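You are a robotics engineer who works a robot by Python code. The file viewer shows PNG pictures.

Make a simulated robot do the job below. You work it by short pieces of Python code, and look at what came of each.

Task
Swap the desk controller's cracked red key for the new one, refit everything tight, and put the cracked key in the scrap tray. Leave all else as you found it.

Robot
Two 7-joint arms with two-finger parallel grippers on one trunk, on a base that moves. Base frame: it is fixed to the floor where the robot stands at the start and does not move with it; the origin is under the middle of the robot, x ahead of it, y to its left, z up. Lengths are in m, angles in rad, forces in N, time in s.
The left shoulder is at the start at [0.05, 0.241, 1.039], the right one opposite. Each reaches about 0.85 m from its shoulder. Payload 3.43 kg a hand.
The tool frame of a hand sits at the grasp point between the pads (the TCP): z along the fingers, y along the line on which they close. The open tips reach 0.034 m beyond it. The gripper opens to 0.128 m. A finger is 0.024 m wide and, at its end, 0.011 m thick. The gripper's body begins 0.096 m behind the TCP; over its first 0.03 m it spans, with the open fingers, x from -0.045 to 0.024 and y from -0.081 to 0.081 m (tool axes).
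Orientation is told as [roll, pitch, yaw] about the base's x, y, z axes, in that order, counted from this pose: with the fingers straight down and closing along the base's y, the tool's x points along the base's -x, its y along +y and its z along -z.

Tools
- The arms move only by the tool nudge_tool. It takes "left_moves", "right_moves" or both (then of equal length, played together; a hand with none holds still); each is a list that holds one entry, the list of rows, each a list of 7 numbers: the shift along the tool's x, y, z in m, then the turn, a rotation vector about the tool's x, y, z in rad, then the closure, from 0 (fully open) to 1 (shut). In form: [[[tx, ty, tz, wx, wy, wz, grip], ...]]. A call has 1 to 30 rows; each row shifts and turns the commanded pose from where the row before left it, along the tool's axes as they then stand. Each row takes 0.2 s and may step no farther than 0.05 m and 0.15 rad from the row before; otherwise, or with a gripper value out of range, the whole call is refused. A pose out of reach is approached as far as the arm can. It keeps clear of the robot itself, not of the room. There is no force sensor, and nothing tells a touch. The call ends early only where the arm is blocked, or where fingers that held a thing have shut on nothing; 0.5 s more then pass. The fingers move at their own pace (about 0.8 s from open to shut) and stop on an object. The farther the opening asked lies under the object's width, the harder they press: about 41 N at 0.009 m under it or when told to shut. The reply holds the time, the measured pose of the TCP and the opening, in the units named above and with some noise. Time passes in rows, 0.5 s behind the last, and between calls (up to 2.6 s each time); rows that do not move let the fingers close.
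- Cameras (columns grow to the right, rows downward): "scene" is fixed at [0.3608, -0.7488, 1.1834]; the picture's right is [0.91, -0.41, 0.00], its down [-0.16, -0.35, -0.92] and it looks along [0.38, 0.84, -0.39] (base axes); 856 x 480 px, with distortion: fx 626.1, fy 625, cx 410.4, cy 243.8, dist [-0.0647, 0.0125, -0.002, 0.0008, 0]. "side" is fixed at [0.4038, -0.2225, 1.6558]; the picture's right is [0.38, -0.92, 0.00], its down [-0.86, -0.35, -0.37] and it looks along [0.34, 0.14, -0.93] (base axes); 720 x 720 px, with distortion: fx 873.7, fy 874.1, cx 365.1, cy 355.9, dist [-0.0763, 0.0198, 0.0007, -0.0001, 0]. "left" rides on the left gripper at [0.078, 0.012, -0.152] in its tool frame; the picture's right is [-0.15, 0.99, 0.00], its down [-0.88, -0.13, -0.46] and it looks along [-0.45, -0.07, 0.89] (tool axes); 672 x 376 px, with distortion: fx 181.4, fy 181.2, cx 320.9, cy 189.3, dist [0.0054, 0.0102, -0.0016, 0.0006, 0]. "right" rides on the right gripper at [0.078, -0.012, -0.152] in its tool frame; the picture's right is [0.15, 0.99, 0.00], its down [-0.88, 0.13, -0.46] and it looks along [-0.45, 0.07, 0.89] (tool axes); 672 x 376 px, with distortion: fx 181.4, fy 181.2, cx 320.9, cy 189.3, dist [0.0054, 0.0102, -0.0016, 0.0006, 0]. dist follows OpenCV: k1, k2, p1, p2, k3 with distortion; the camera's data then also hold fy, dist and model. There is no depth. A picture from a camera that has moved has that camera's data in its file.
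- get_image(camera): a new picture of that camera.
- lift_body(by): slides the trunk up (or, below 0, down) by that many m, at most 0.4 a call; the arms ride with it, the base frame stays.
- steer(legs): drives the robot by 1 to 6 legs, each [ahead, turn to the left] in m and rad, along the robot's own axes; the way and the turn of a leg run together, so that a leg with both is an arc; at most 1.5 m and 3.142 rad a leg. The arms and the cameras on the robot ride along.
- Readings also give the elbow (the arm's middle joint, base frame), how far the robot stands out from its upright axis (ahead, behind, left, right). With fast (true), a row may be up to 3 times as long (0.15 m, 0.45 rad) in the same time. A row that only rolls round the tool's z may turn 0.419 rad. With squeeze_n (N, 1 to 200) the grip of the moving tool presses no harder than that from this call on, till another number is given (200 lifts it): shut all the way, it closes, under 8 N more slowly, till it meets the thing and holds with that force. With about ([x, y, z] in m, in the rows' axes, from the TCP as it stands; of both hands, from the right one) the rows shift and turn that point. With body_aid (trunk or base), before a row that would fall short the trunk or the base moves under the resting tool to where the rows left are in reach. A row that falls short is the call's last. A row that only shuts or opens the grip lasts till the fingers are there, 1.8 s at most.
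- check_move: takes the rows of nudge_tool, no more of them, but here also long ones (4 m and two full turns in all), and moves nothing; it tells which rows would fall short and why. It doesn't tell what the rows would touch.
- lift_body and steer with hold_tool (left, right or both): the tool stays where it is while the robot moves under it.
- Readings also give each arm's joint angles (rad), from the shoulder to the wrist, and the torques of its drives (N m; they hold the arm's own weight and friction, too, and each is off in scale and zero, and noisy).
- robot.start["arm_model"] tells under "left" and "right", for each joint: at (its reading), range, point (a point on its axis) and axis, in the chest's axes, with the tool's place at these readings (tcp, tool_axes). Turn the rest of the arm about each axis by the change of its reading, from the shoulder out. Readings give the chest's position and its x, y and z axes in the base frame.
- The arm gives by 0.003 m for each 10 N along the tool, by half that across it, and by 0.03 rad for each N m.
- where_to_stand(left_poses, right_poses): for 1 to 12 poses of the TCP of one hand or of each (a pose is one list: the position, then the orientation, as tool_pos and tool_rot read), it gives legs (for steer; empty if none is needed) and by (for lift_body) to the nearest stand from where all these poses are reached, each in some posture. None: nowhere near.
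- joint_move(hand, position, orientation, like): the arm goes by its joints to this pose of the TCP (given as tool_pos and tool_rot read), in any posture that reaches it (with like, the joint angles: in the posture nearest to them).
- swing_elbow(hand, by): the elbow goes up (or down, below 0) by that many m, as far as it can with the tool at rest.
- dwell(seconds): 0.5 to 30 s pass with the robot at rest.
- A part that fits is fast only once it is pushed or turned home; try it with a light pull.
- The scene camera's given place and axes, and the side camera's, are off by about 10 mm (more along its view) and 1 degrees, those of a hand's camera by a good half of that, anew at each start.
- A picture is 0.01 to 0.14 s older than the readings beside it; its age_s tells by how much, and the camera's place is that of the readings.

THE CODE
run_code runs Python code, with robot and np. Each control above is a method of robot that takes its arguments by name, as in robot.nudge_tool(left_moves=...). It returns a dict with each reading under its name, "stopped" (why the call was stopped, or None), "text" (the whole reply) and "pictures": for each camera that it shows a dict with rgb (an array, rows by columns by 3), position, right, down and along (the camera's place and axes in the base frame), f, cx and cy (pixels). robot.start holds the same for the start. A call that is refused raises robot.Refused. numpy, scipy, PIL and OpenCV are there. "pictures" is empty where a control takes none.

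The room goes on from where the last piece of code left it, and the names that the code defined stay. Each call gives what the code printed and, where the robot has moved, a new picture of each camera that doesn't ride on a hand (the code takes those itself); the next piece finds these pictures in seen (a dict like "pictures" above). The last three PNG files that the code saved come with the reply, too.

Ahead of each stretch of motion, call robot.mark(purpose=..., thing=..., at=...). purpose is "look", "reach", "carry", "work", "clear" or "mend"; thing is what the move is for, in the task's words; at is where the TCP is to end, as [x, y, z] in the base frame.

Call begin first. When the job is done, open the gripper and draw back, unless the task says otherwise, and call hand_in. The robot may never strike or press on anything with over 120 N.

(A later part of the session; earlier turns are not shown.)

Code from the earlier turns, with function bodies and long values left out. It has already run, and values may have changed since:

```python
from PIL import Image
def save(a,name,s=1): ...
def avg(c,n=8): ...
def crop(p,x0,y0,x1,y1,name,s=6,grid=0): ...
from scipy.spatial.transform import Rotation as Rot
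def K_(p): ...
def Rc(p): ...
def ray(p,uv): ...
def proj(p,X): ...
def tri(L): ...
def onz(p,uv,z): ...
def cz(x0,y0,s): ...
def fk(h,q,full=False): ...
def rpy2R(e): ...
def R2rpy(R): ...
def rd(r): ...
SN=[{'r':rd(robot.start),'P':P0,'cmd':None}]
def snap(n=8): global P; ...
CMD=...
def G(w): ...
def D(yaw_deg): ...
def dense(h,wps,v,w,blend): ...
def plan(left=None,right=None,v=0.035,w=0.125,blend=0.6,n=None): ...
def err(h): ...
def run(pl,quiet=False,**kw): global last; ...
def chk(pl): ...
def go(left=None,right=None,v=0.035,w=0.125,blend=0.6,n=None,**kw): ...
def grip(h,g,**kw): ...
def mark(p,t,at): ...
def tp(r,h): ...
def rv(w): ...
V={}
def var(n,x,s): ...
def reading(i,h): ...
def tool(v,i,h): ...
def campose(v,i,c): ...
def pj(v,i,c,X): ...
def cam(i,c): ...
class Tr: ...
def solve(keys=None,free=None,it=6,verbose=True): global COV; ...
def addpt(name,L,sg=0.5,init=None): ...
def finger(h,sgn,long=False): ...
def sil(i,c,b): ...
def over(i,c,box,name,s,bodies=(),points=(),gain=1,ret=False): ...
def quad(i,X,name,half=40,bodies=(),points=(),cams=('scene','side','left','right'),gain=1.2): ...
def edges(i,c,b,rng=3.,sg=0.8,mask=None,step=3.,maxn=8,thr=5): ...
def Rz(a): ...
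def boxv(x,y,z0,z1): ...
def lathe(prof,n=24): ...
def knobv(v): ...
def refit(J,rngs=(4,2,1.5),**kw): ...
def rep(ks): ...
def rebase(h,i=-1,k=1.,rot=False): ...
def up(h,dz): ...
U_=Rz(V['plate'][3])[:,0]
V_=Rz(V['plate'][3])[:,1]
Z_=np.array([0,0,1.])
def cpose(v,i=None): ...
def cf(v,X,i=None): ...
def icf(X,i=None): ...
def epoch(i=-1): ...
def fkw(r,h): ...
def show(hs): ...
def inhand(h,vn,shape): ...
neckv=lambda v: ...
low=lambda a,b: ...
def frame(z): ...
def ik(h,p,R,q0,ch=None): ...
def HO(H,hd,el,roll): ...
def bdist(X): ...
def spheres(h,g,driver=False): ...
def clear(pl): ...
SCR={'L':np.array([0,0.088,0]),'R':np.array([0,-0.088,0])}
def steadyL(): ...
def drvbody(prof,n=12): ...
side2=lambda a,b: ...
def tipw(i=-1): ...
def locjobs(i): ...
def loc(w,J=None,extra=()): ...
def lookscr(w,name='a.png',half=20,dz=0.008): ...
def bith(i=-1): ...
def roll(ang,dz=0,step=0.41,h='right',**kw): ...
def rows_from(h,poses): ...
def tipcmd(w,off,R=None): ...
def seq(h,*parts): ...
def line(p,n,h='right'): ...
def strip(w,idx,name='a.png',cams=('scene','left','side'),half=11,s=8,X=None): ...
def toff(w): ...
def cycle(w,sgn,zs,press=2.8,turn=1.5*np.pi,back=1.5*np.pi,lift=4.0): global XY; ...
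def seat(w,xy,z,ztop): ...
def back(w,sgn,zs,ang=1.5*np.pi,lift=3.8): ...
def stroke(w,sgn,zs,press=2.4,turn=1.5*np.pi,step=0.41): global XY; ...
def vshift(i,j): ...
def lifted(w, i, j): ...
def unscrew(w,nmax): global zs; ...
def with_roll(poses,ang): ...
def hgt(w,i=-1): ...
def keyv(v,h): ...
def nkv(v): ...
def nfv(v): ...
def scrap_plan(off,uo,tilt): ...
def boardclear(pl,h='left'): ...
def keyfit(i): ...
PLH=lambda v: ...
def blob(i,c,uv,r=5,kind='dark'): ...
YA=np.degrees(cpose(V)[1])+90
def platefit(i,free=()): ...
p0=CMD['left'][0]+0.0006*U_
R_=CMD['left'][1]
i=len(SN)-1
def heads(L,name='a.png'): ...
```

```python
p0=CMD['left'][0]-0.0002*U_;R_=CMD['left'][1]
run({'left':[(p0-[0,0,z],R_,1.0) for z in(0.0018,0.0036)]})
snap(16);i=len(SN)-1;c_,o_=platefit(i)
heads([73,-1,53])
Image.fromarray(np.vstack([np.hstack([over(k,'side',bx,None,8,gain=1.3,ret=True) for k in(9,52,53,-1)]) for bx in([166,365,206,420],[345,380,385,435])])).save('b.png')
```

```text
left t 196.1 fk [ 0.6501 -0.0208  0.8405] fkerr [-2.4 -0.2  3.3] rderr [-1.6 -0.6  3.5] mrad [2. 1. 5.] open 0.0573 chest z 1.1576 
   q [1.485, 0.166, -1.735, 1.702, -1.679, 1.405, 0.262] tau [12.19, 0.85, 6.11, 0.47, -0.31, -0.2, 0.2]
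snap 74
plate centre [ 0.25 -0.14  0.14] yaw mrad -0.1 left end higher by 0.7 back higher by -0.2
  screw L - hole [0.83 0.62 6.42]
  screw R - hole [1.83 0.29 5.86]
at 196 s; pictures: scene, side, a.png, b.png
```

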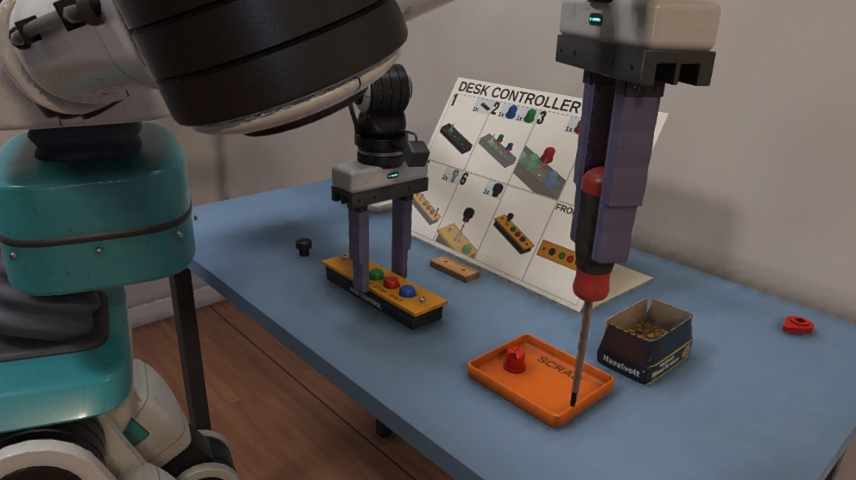

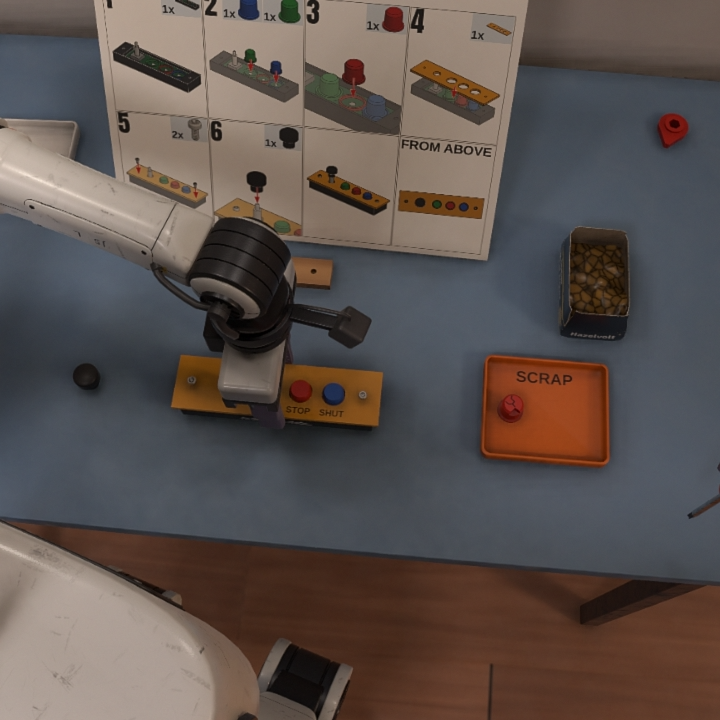

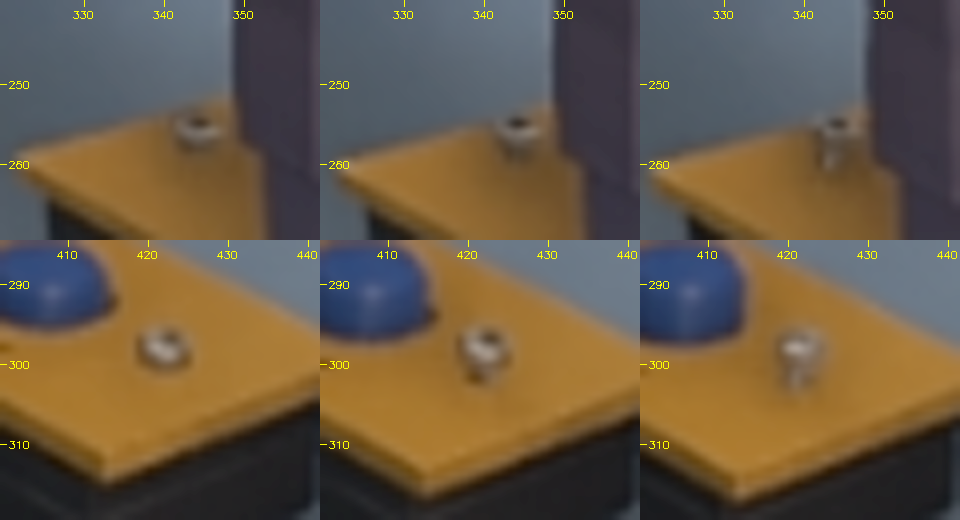

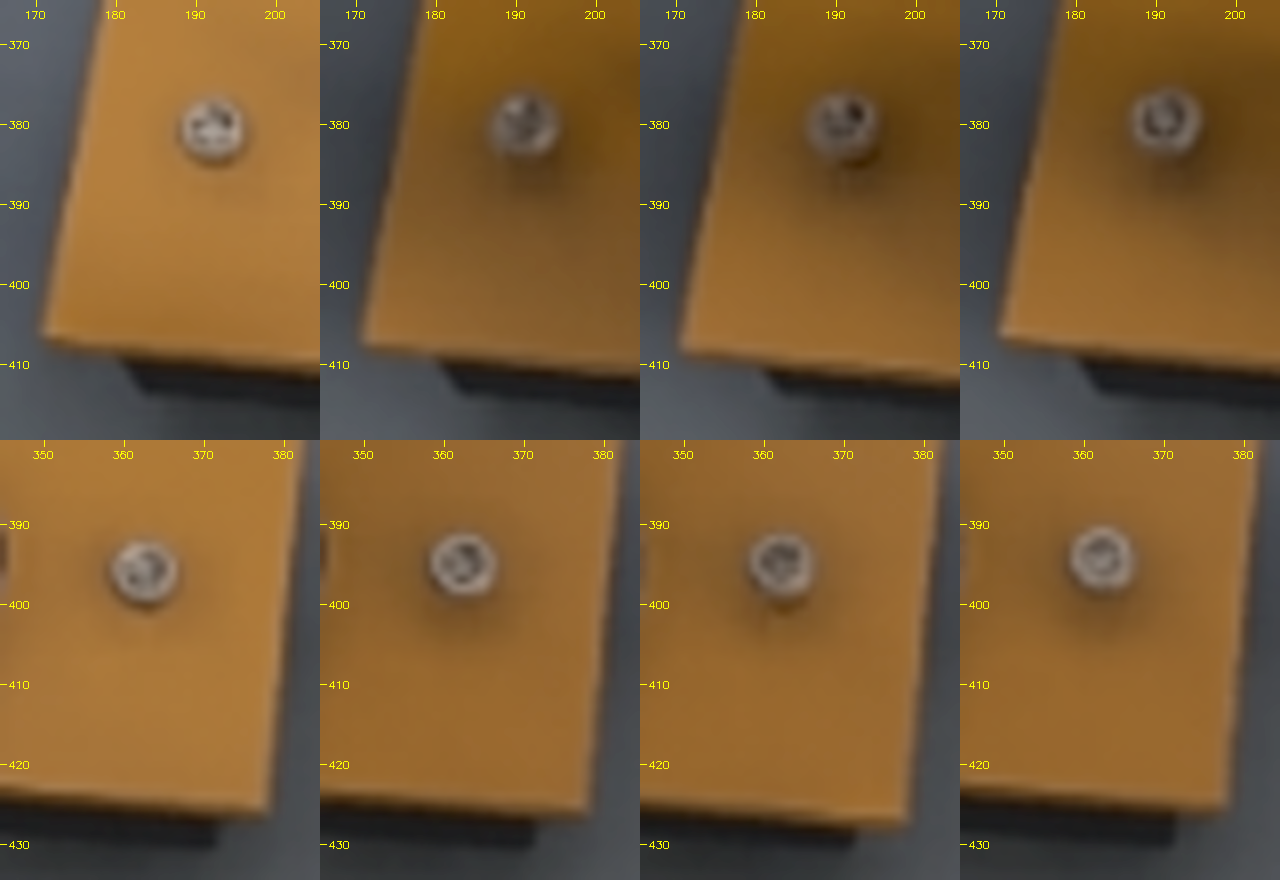

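```python
mark('clear','plate of the desk controller',CMD['left'][0])
grip('left',G(0.08))
pS,RS=steadyL()
tg=tipcmd('R',[0,0,14])
mark('reach','right screw',tg)
pl=plan(left=[(cf(V,[0,0.055,0.026]),rv(-U_*np.radians(27))@D(YA)),(pS-[0.0003,0.0003,0],RS,G(0.072))],right=[(tg+[0,-0.02,0.035],D(42)),(tg,D(45))])
print(clear(pl),chk(pl))
if 'every row' in chk(pl) and clear(pl).min()>30:
    run(pl);snap(12);loc('R');lookscr('R')
    strip('R',[9,51,52,-1],'b.png',s=12)
    strip('L',[9,35,51,-1],'c.png',s=12)
```

```text
left t 196.9 fk [ 0.6504 -0.0205  0.8395] fkerr [-2.1  0.2  2.4] rderr [-0.5 -1.1  1.2] mrad [ 3. -0. -3.] open 0.0803 chest z 1.1576 
   q [1.485, 0.166, -1.738, 1.702, -1.681, 1.403, 0.255] tau [11.82, 1.0, 6.57, -0.04, -0.16, -0.09, 0.13]
[245. 232. 222. 213. 206. 200. 196. 194. 183. 166. 160.] every row is in reach
left t 199.8 fk [0.6227 0.0735 0.822 ] fkerr [-0.1 -1.3  1.2] rderr [-0.6 -0.9  0.9] mrad [-2.  1.  0.] open 0.071 chest z 1.1586 
   q [1.173, 1.087, -1.894, 2.164, -1.916, 0.19, -0.253] tau [6.78, 2.36, 5.3, 2.41, -0.23, -0.87, 0.19]
right t 199.8 fk [ 0.6781 -0.1033  1.0022] fkerr [1.6 1.8 1.9] rderr [2.2 2.1 0.5] mrad [-1. -0. -1.] open 0.0284 chest z 1.1586 
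   q [1.876, 0.559, -1.674, 1.878, -1.307, 1.552, -2.621] tau [16.99, -1.06, 7.11, -0.59, -0.05, 0.25, -0.14]
snap 75
ctrl [ 0.6519 -0.022   0.2774] tip-screw mm [ 2.5  1.9 15.8] cmd tip [ 0.8  0.2 14. ]
Traceback (most recent call last):
  File "code71", line 11, in <module>
    strip('R',[9,51,52,-1],'b.png',s=12)
    ~~~~~^^^^^^^^^^^^^^^^^^^^^^^^^^^^^^^
  File "code37", line 7, in strip
    i=i%len(SN);u=np.round(pj(V,i,c,cf(V,SCR[w]+[0,0,.007]) if X is None else X)[0]);im=over(i,c,[u[0]-half,u[1]-half,u[0]+half,u[1]+half],None,s,gain=1.2,ret=True);cv2.putText(im,str(i),(2,im.shape[0]-4),0,.5,(255,255,255),1);r.append(im)
                                                                                        ~~~~^^^^^^^^^^^^^^^^^^^^^^^^^^^^^^^^^^^^^^^^^^^^^^^^^^^^^^^^^^^^^^^^^^^^^^^^
  File "code10", line 101, in over
    im=cv2.resize(A,None,fx=s,fy=s,interpolation=cv2.INTER_CUBIC)
cv2.error: OpenCV(4.12.0) /io/opencv/modules/imgproc/src/resize.cpp:4208: error: (-215:Assertion failed) !ssize.empty() in function 'resize'
at 200 s; pictures: scene, side, a.png
```

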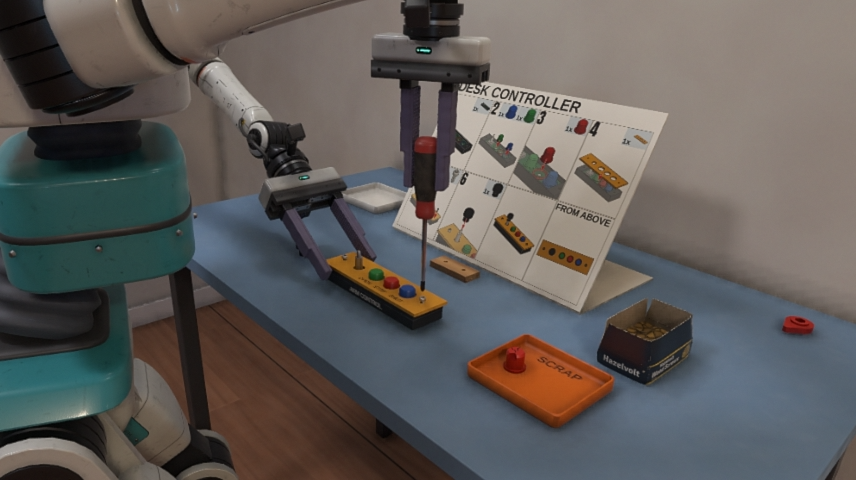

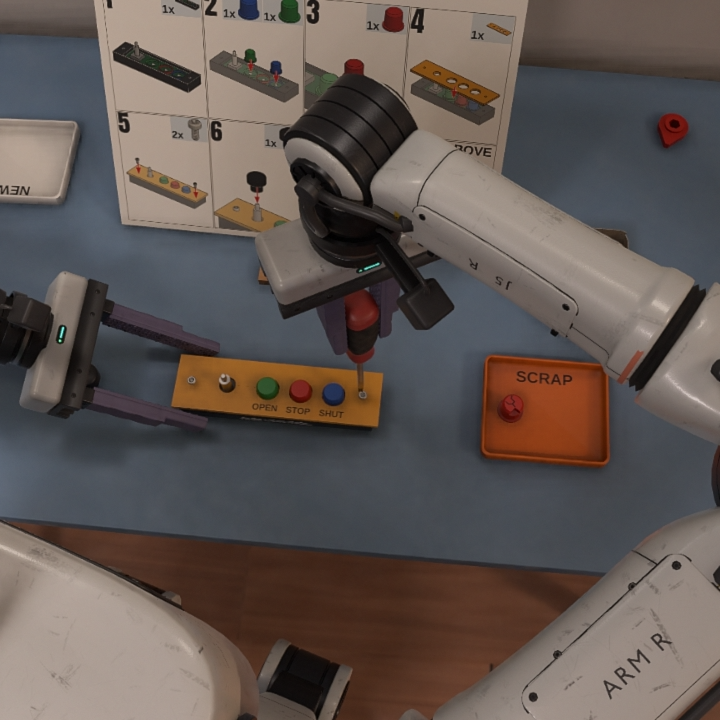

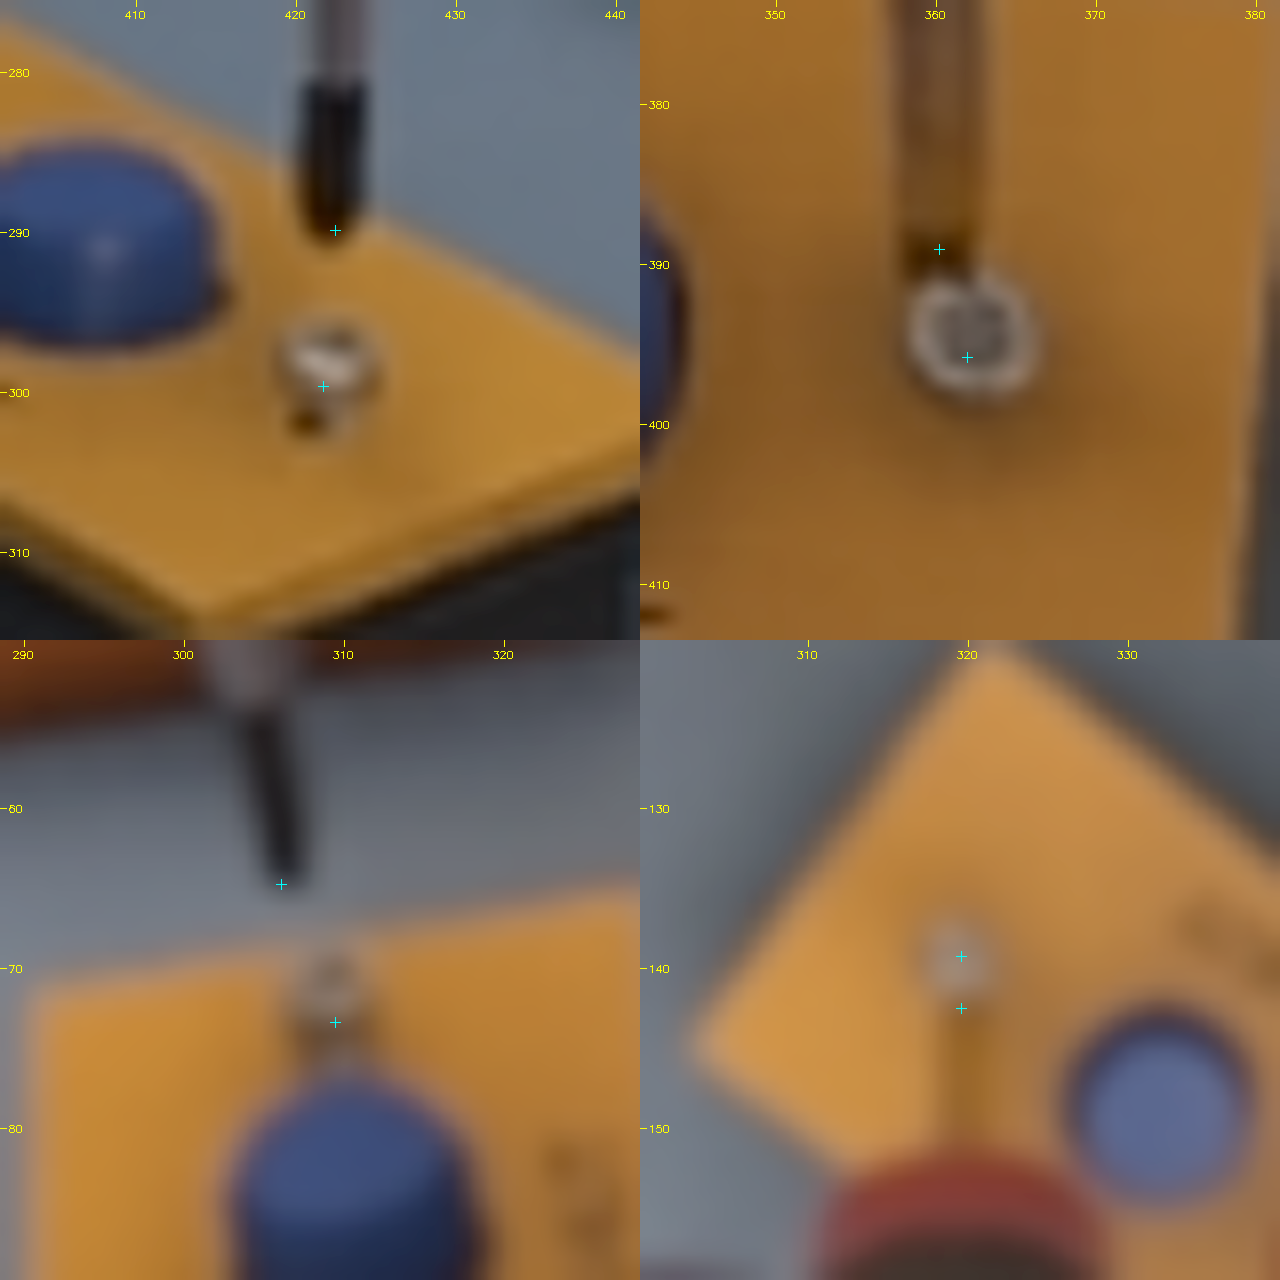

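```python
strip('R',[36,51,-1],'b.png',s=12)
strip('L',[16,35,51,-1],'c.png',s=12)
Image.fromarray(np.vstack([np.hstack([over(k,'side',bx,None,8,gain=1.3,ret=True) for k in(9,51,74,-1)]) for bx in([166,345,206,420],[345,365,385,435])])).save('a.png')
p,R_=tool(V,75,'left');print(icf(p+R_@[0,0,0.018],60)*1e3,Rot.from_matrix(R_@RS.T).as_rotvec()*1e3, icf(cf(V,SCR['L']),60)*1e3,icf(cf(V,[0,-0.088,0]),60)*1e3)
```

```text
[-0.9613 85.3434  0.1149] [-2.4585  1.3951 -0.4913] [ 1.0152 87.5476  0.    ] [ -0.5553 -88.4454   0.    ]
at 200 s; pictures: b.png, c.png, a.png
```

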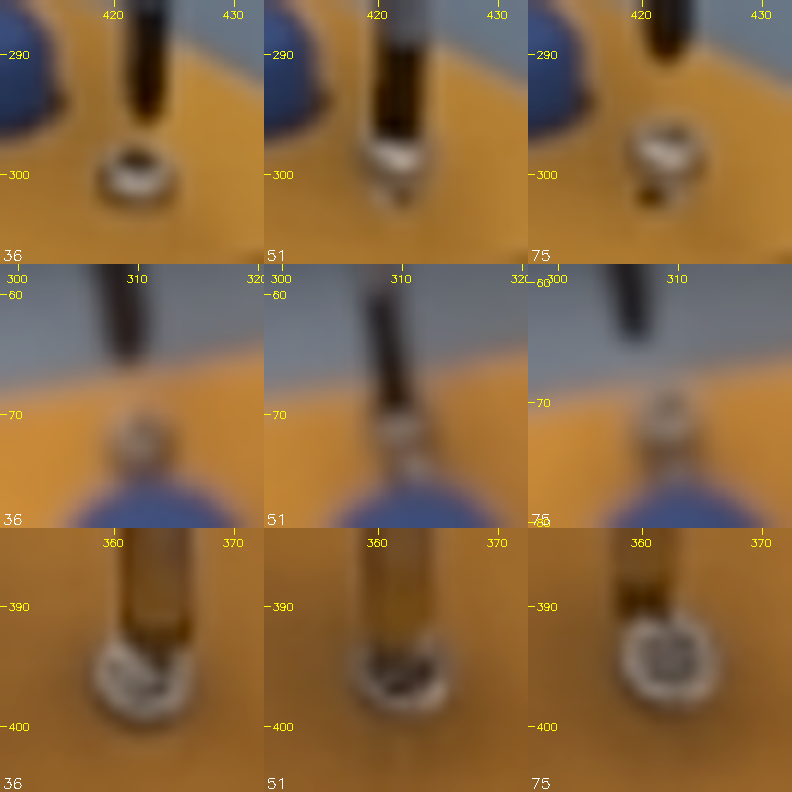

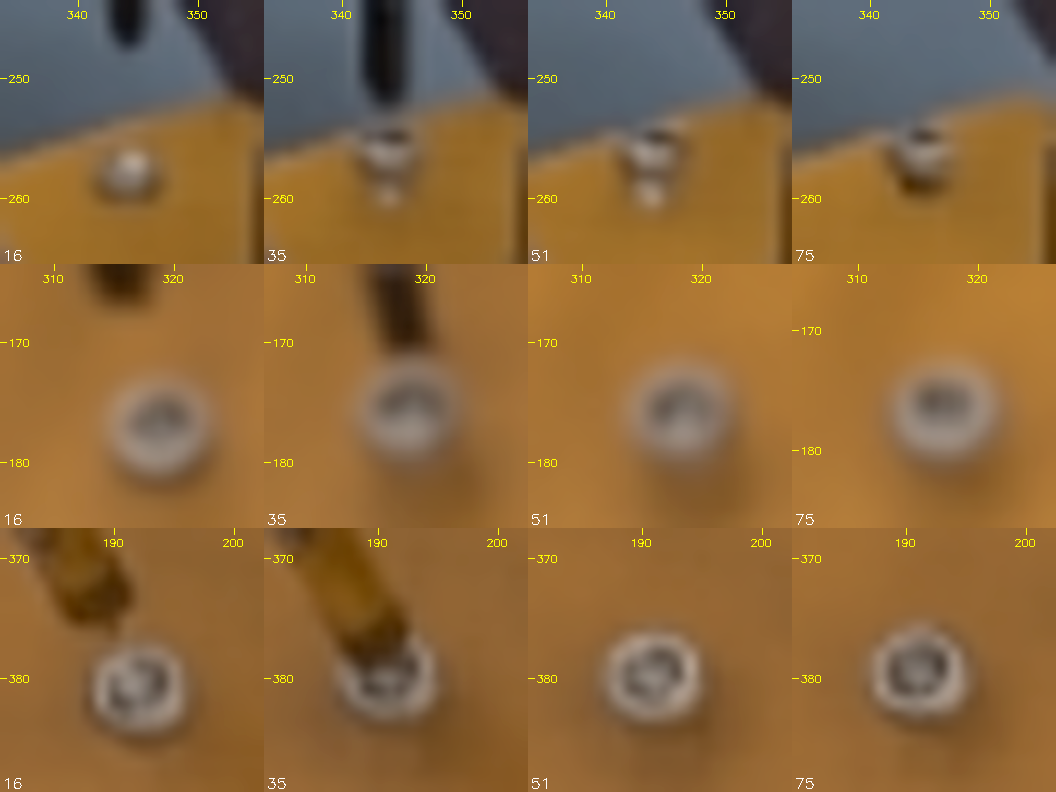

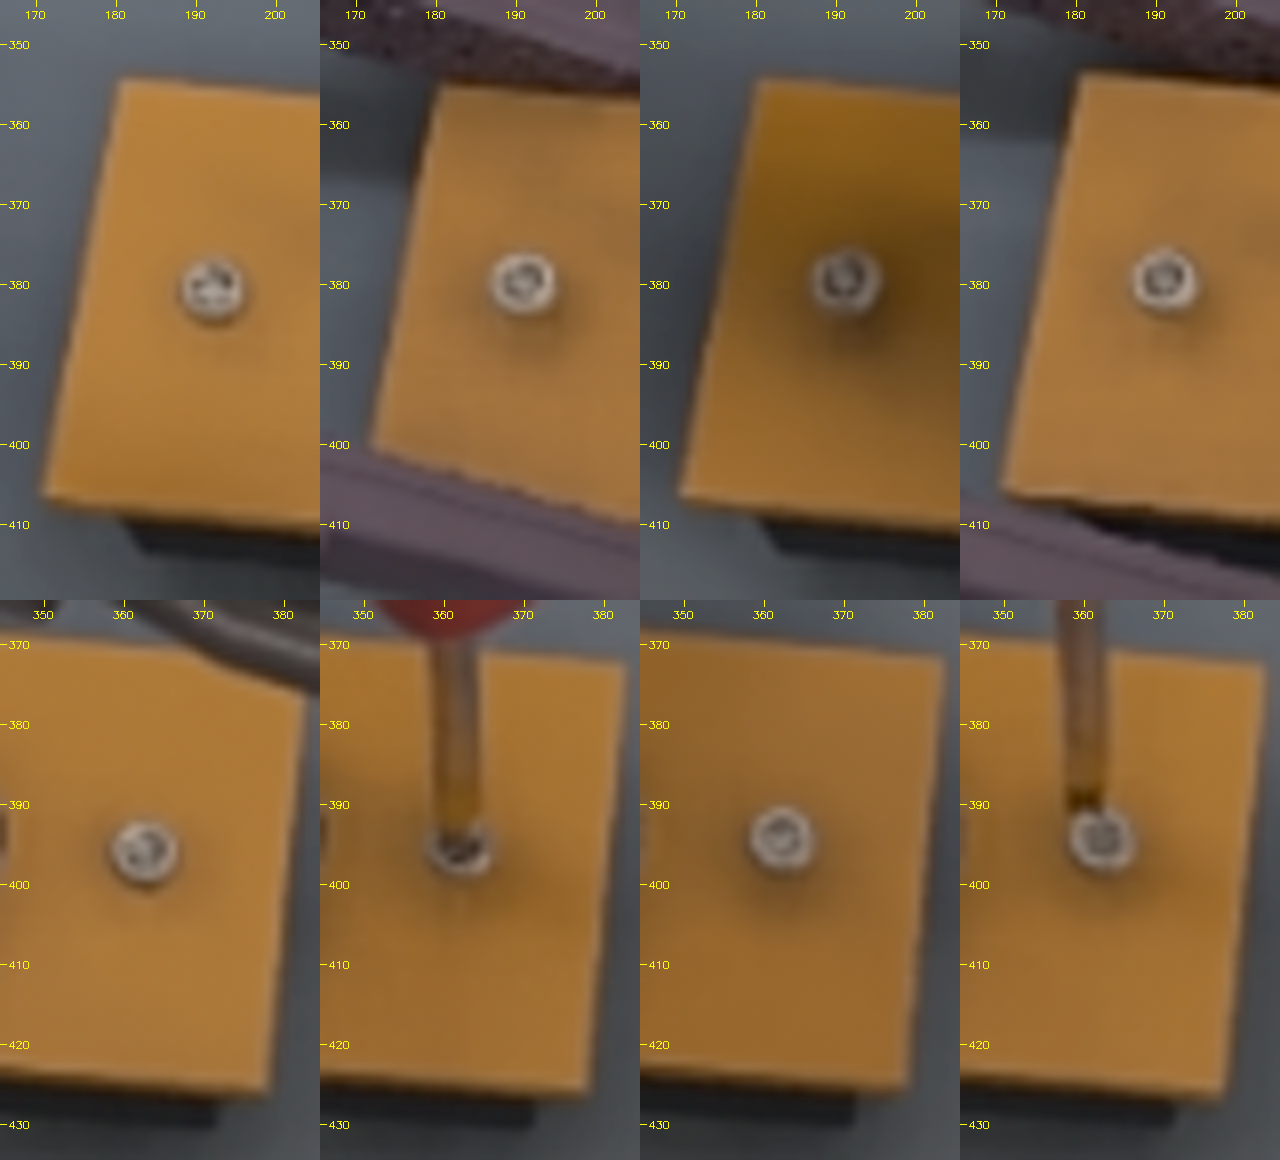

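```python
p0=CMD['right'][0]-0.0015*U_-0.0016*V_;R_=CMD['right'][1]
run({'right':[(p0-[0,0,z],R_,1.0) for z in(0.002,0.0045,0.007)]})
snap();loc('R');lookscr('R')
```

```text
right t 200.9 fk [ 0.6754 -0.1066  0.9936] fkerr [-0.1  0.4  0.3] rderr [0.5 0.8 1. ] mrad [ 0. -1.  1.] open 0.0284 chest z 1.1586 
   q [1.862, 0.574, -1.682, 1.901, -1.325, 1.538, -2.616] tau [15.26, -0.94, 6.78, -0.8, -0.08, 0.27, -0.1]
snap 76
ctrl [ 0.6519 -0.022   0.2767] tip-screw mm [-0.2 -0.9  8. ] cmd tip [-0.7 -1.4  7. ]
at 201 s; pictures: scene, side, a.png
```

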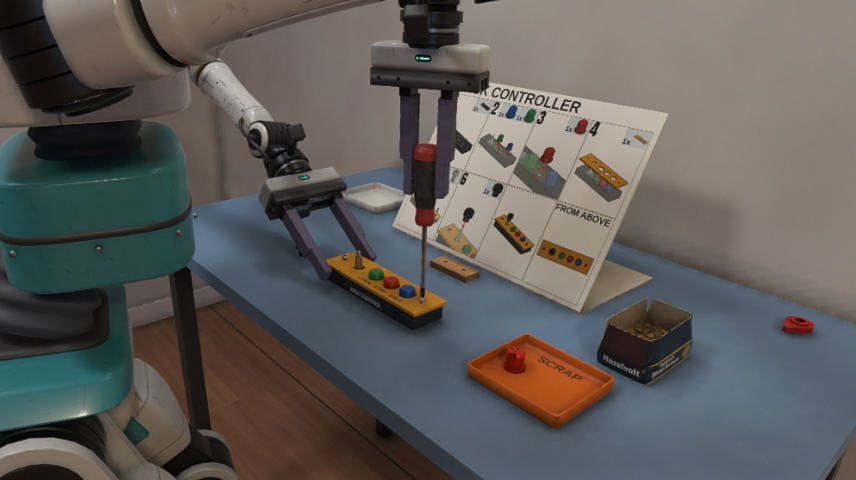

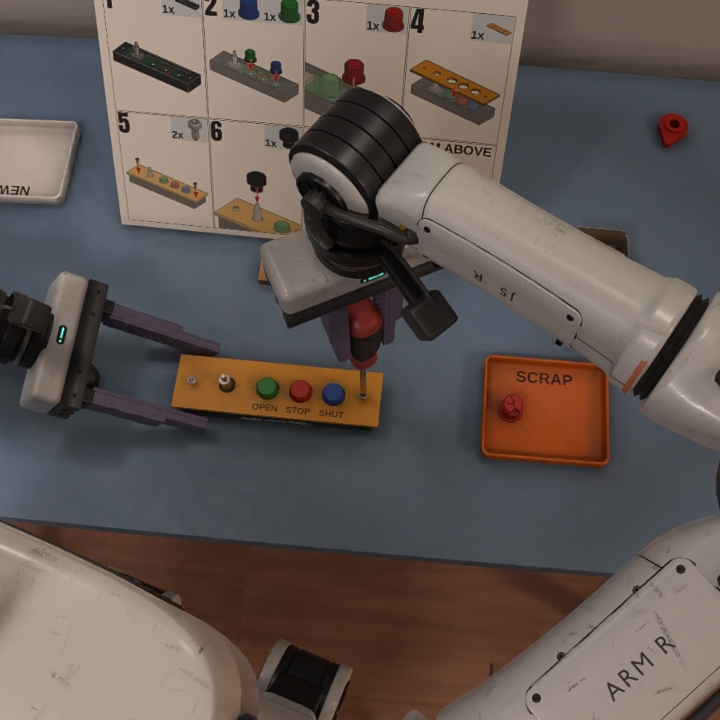

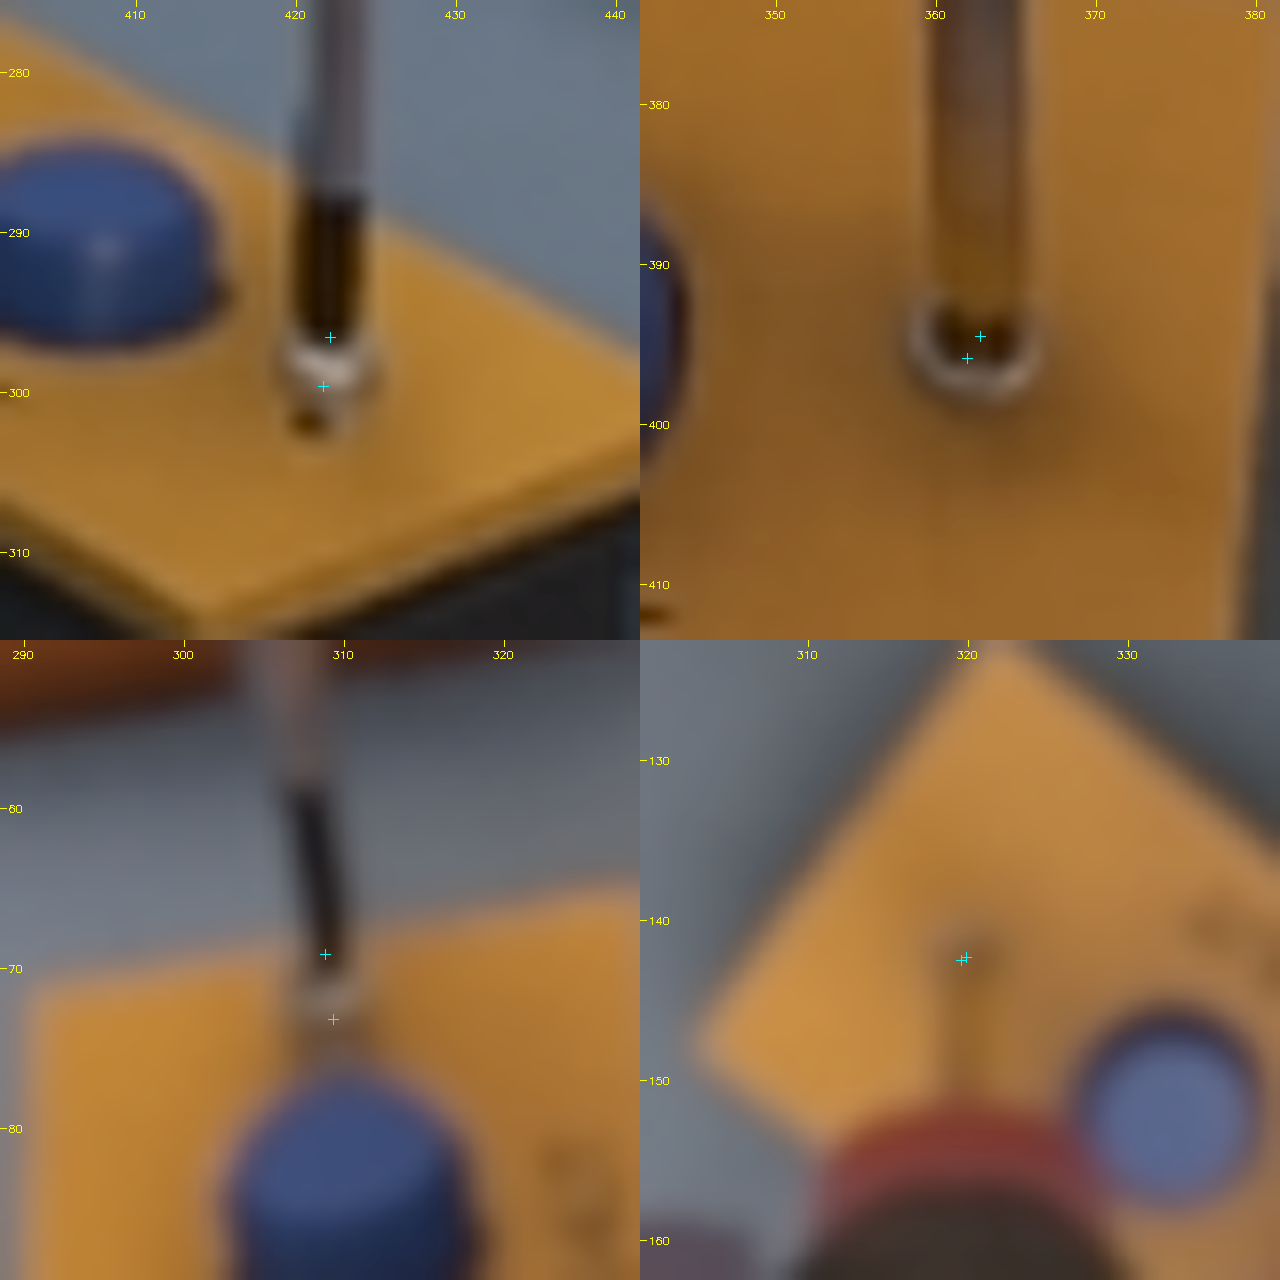

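```python
mark('work','right screw',tipcmd('R',[0,0,2]))
cur=((icf(CMD['right'][0])-SCR['R'])*1e3)[:2];XY=cur+[0.6,0.8];print(XY)
run({'right':seat('R',XY,2.7,5)})
snap();loc('R');print(hgt('R'))
if np.hypot(*(toff('R')[:2]-[0.6,0]))<1.2:
    run({'right':seq('right',lambda:roll(-1.7,step=0.29),lambda:roll(-3.3))})
    snap();loc('R');zs=hgt('R');print('HEIGHT',zs)
strip('R',[51,-3,-2,-1],s=12)
```

```text
[-0.3195 -0.3708]
right t 201.9 fk [ 0.6769 -0.1054  0.9928] fkerr [0.9 0.7 3.9] rderr [ 1.4 -0.2  3.2] mrad [ 3. -4. -1.] open 0.0284 chest z 1.1587 
   q [1.859, 0.572, -1.682, 1.897, -1.33, 1.534, -2.616] tau [12.76, -0.4, 4.61, -0.32, -0.17, 0.22, -0.14]
snap 77
ctrl [ 0.6519 -0.022   0.277 ] tip-screw mm [1.3 0.2 6.3] cmd tip [-0.1 -0.6  2.7]
5.98
right t 205.4 fk [ 0.6764 -0.1054  0.9906] fkerr [0.5 0.6 1.7] rderr [0.9 1.  0.9] mrad [-1.  0.  3.] open 0.0284 chest z 1.1583 
   q [2.295, 0.412, -2.213, 1.895, -0.988, 1.141, 2.206] tau [13.15, -1.04, 3.95, -1.18, -0.08, 0.17, -0.14]
snap 78
ctrl [ 0.652  -0.0221  0.2777] tip-screw mm [0.4 0.1 4.8] cmd tip [-0.1  0.   2.7]
HEIGHT 4.62
at 205 s; pictures: scene, side, a.png
```

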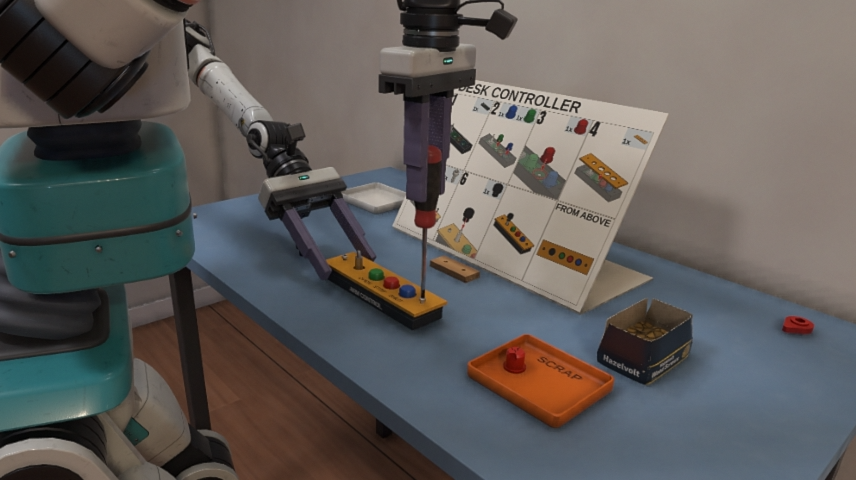

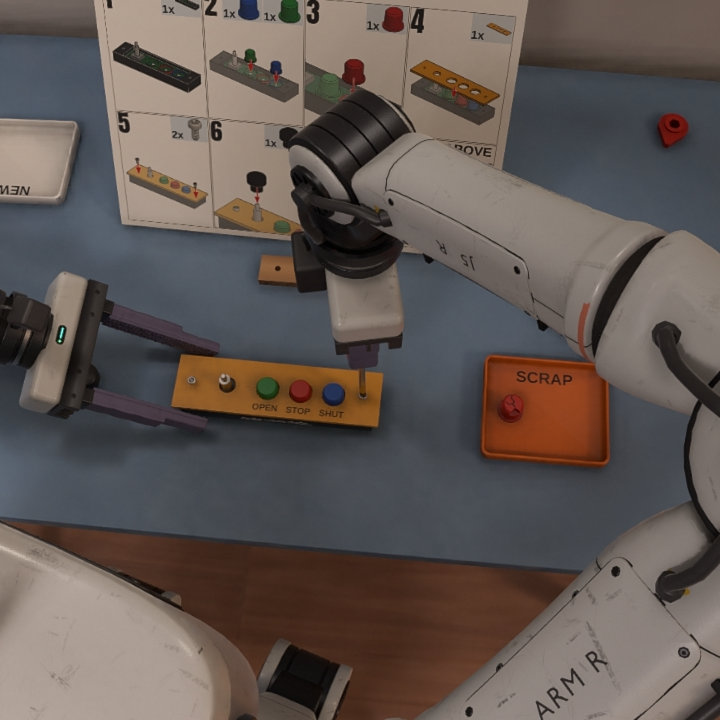

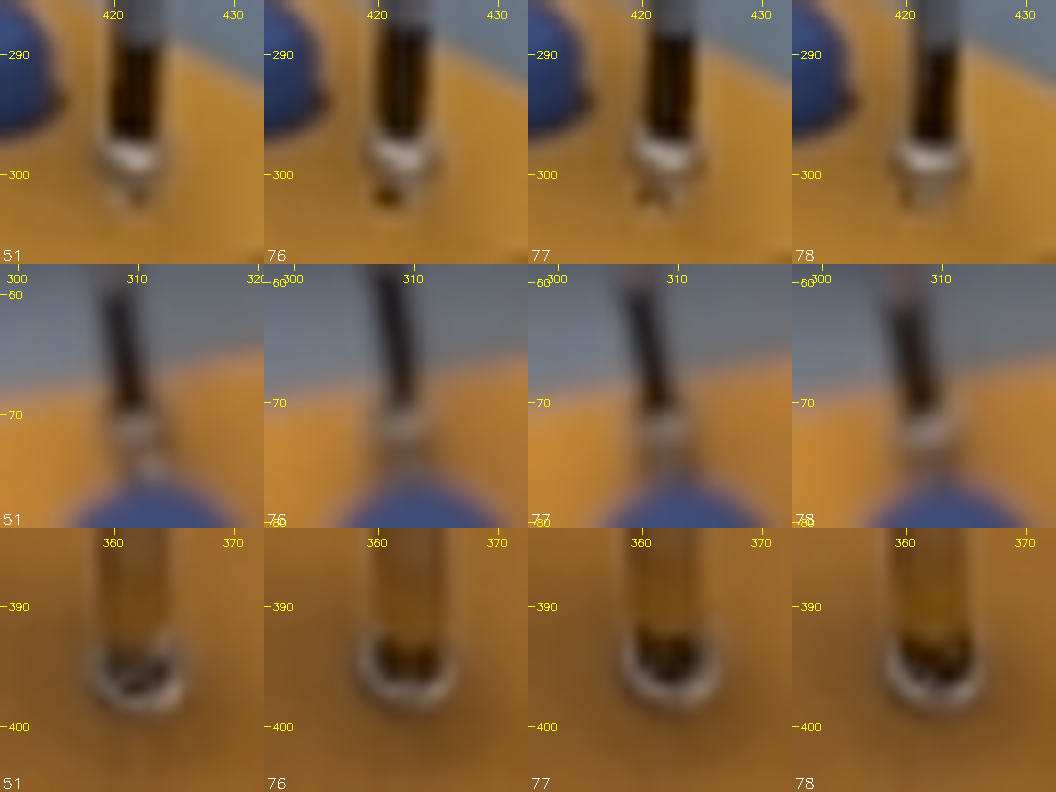

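```python
SCR['R']=np.array([0.0011,-0.0871,0]);XY=XY-[0.7,0]
TE={'R':[78],'L':[]}
for k in range(2):
    back('R',-1,zs);stroke('R',-1,zs,press=2.9,turn=1.5*np.pi);zs=hgt('R');TE['R'].append(len(SN)-1);print('HEIGHT',zs)
strip('R',TE['R'],s=12)
```

```text
snap 79
ctrl [ 0.6519 -0.0219  0.2767] tip-screw mm [-1.  -0.2  9.2] cmd tip [-0.8 -0.9  8.4]
snap 80
ctrl [ 0.652  -0.0222  0.2777] tip-screw mm [-0.4 -0.1  4.4] cmd tip [0.1 0.  1.7]
   bith [ 17.3 127.2] q7 2.224 tau [13.96, -1.54, 4.58, -1.4, -0.04, 0.18, -0.07] open 0.0284
HEIGHT 4.17
snap 81
ctrl [ 0.6519 -0.0219  0.2773] tip-screw mm [-0.4 -1.1  8.2] cmd tip [-0.2 -1.1  8. ]
snap 82
ctrl [ 0.652  -0.0222  0.2781] tip-screw mm [-0.3 -0.1  3.8] cmd tip [0.2 0.6 1.3]
   bith [ 16.7 126.7] q7 2.232 tau [13.84, -1.17, 3.74, -1.18, -0.54, 0.09, -0.06] open 0.0284
HEIGHT 3.62
at 219 s; pictures: scene, side, a.png
```

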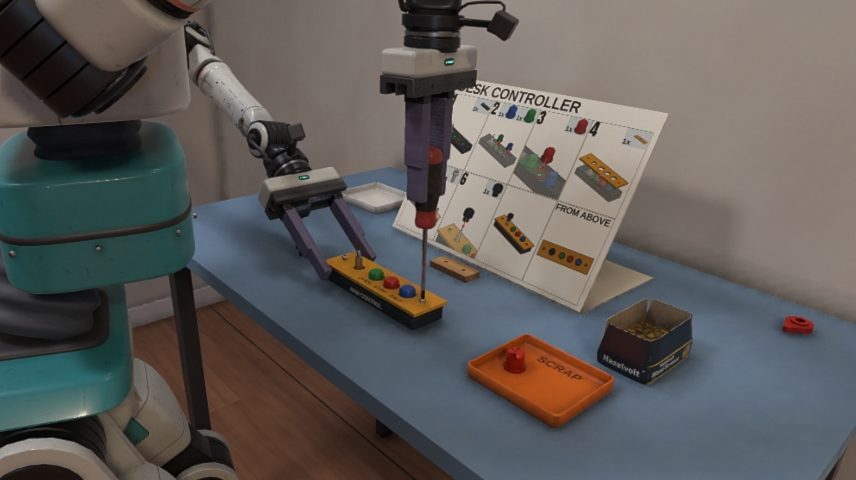

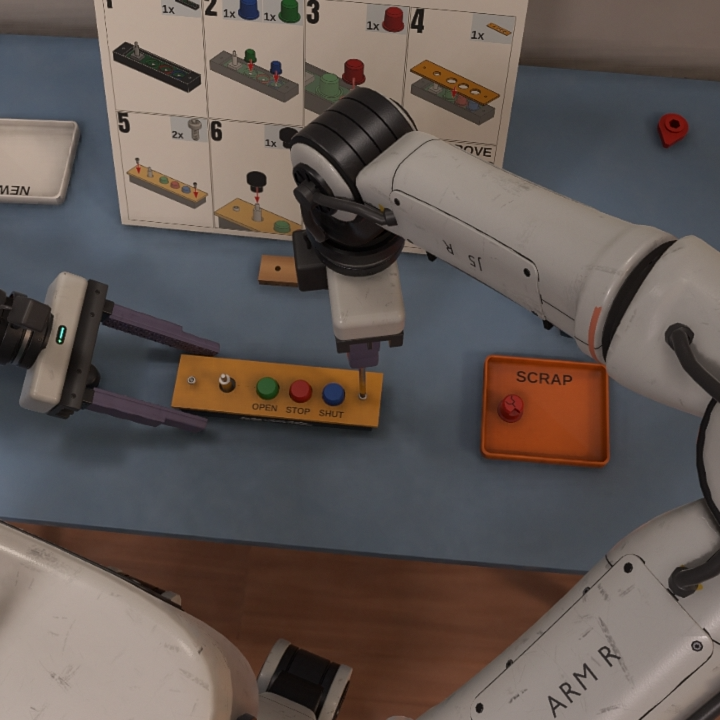

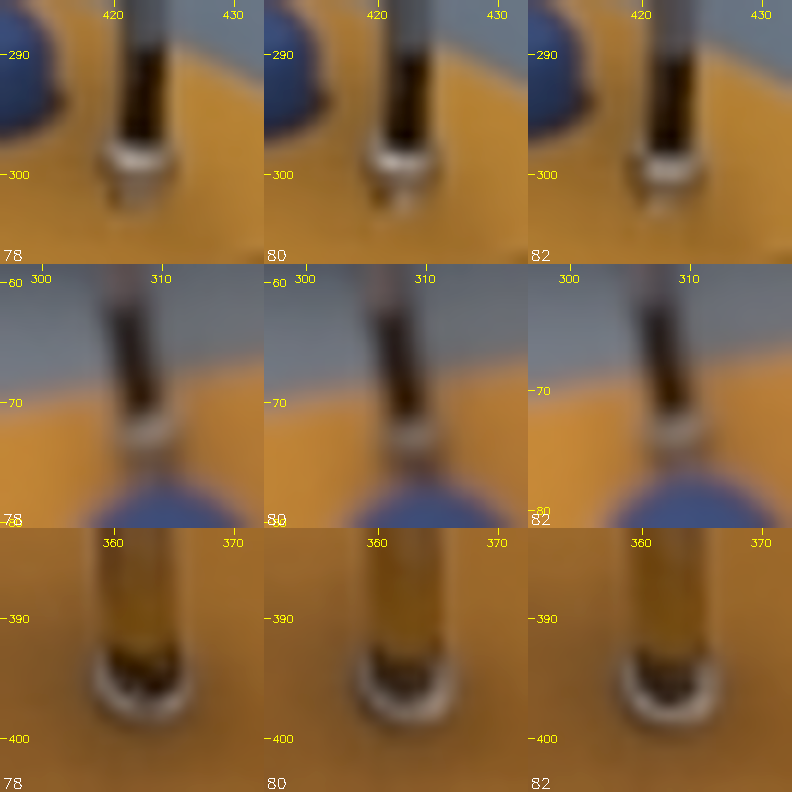

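```python
p,R_=tool(V,82,'left');o=icf(p+R_@[0,0,0.018],60)*1e3;print(o)
mark('work','desk controller',CMD['left'][0])
p1=CMD['left'][0]+U_*(-0.1-o[0])*1e-3
run({'left':[(p1,CMD['left'][1],G(0.064)),(p1,CMD['left'][1],1.0)]})
snap(12);loc('R');print(icf(cf(V,SCR['L']),60)*1e3,icf(cf(V,[0,-0.088,0]),60)*1e3)
Image.fromarray(np.vstack([np.hstack([over(k,'side',bx,None,8,gain=1.3,ret=True) for k in(36,82,-1)]) for bx in([166,345,206,420],[345,365,385,435])])).save('a.png')
strip('L',[16,51,82,-1],'c.png',s=12)
```

```text
[-1.5085 85.2745  0.4885]
left t 220.3 fk [0.6223 0.074  0.8216] fkerr [-1.8 -1.2  0.8] rderr [-0.4  1.   1.9] mrad [-1.  4. -1.] open 0.0573 chest z 1.1586 
   q [1.187, 1.087, -1.908, 2.161, -1.887, 0.187, -0.276] tau [6.84, 3.18, 5.51, 2.66, -0.21, -0.84, 0.2]
snap 83
ctrl [ 0.6518 -0.0215  0.2864] tip-screw mm [-1.3 -0.7  3.9] cmd tip [-0.6 -0.2  1.3]
[ 0.2748 88.0436  0.    ] [  0.287  -87.9564   0.    ]
at 220 s; pictures: scene, side, a.png, c.png
```

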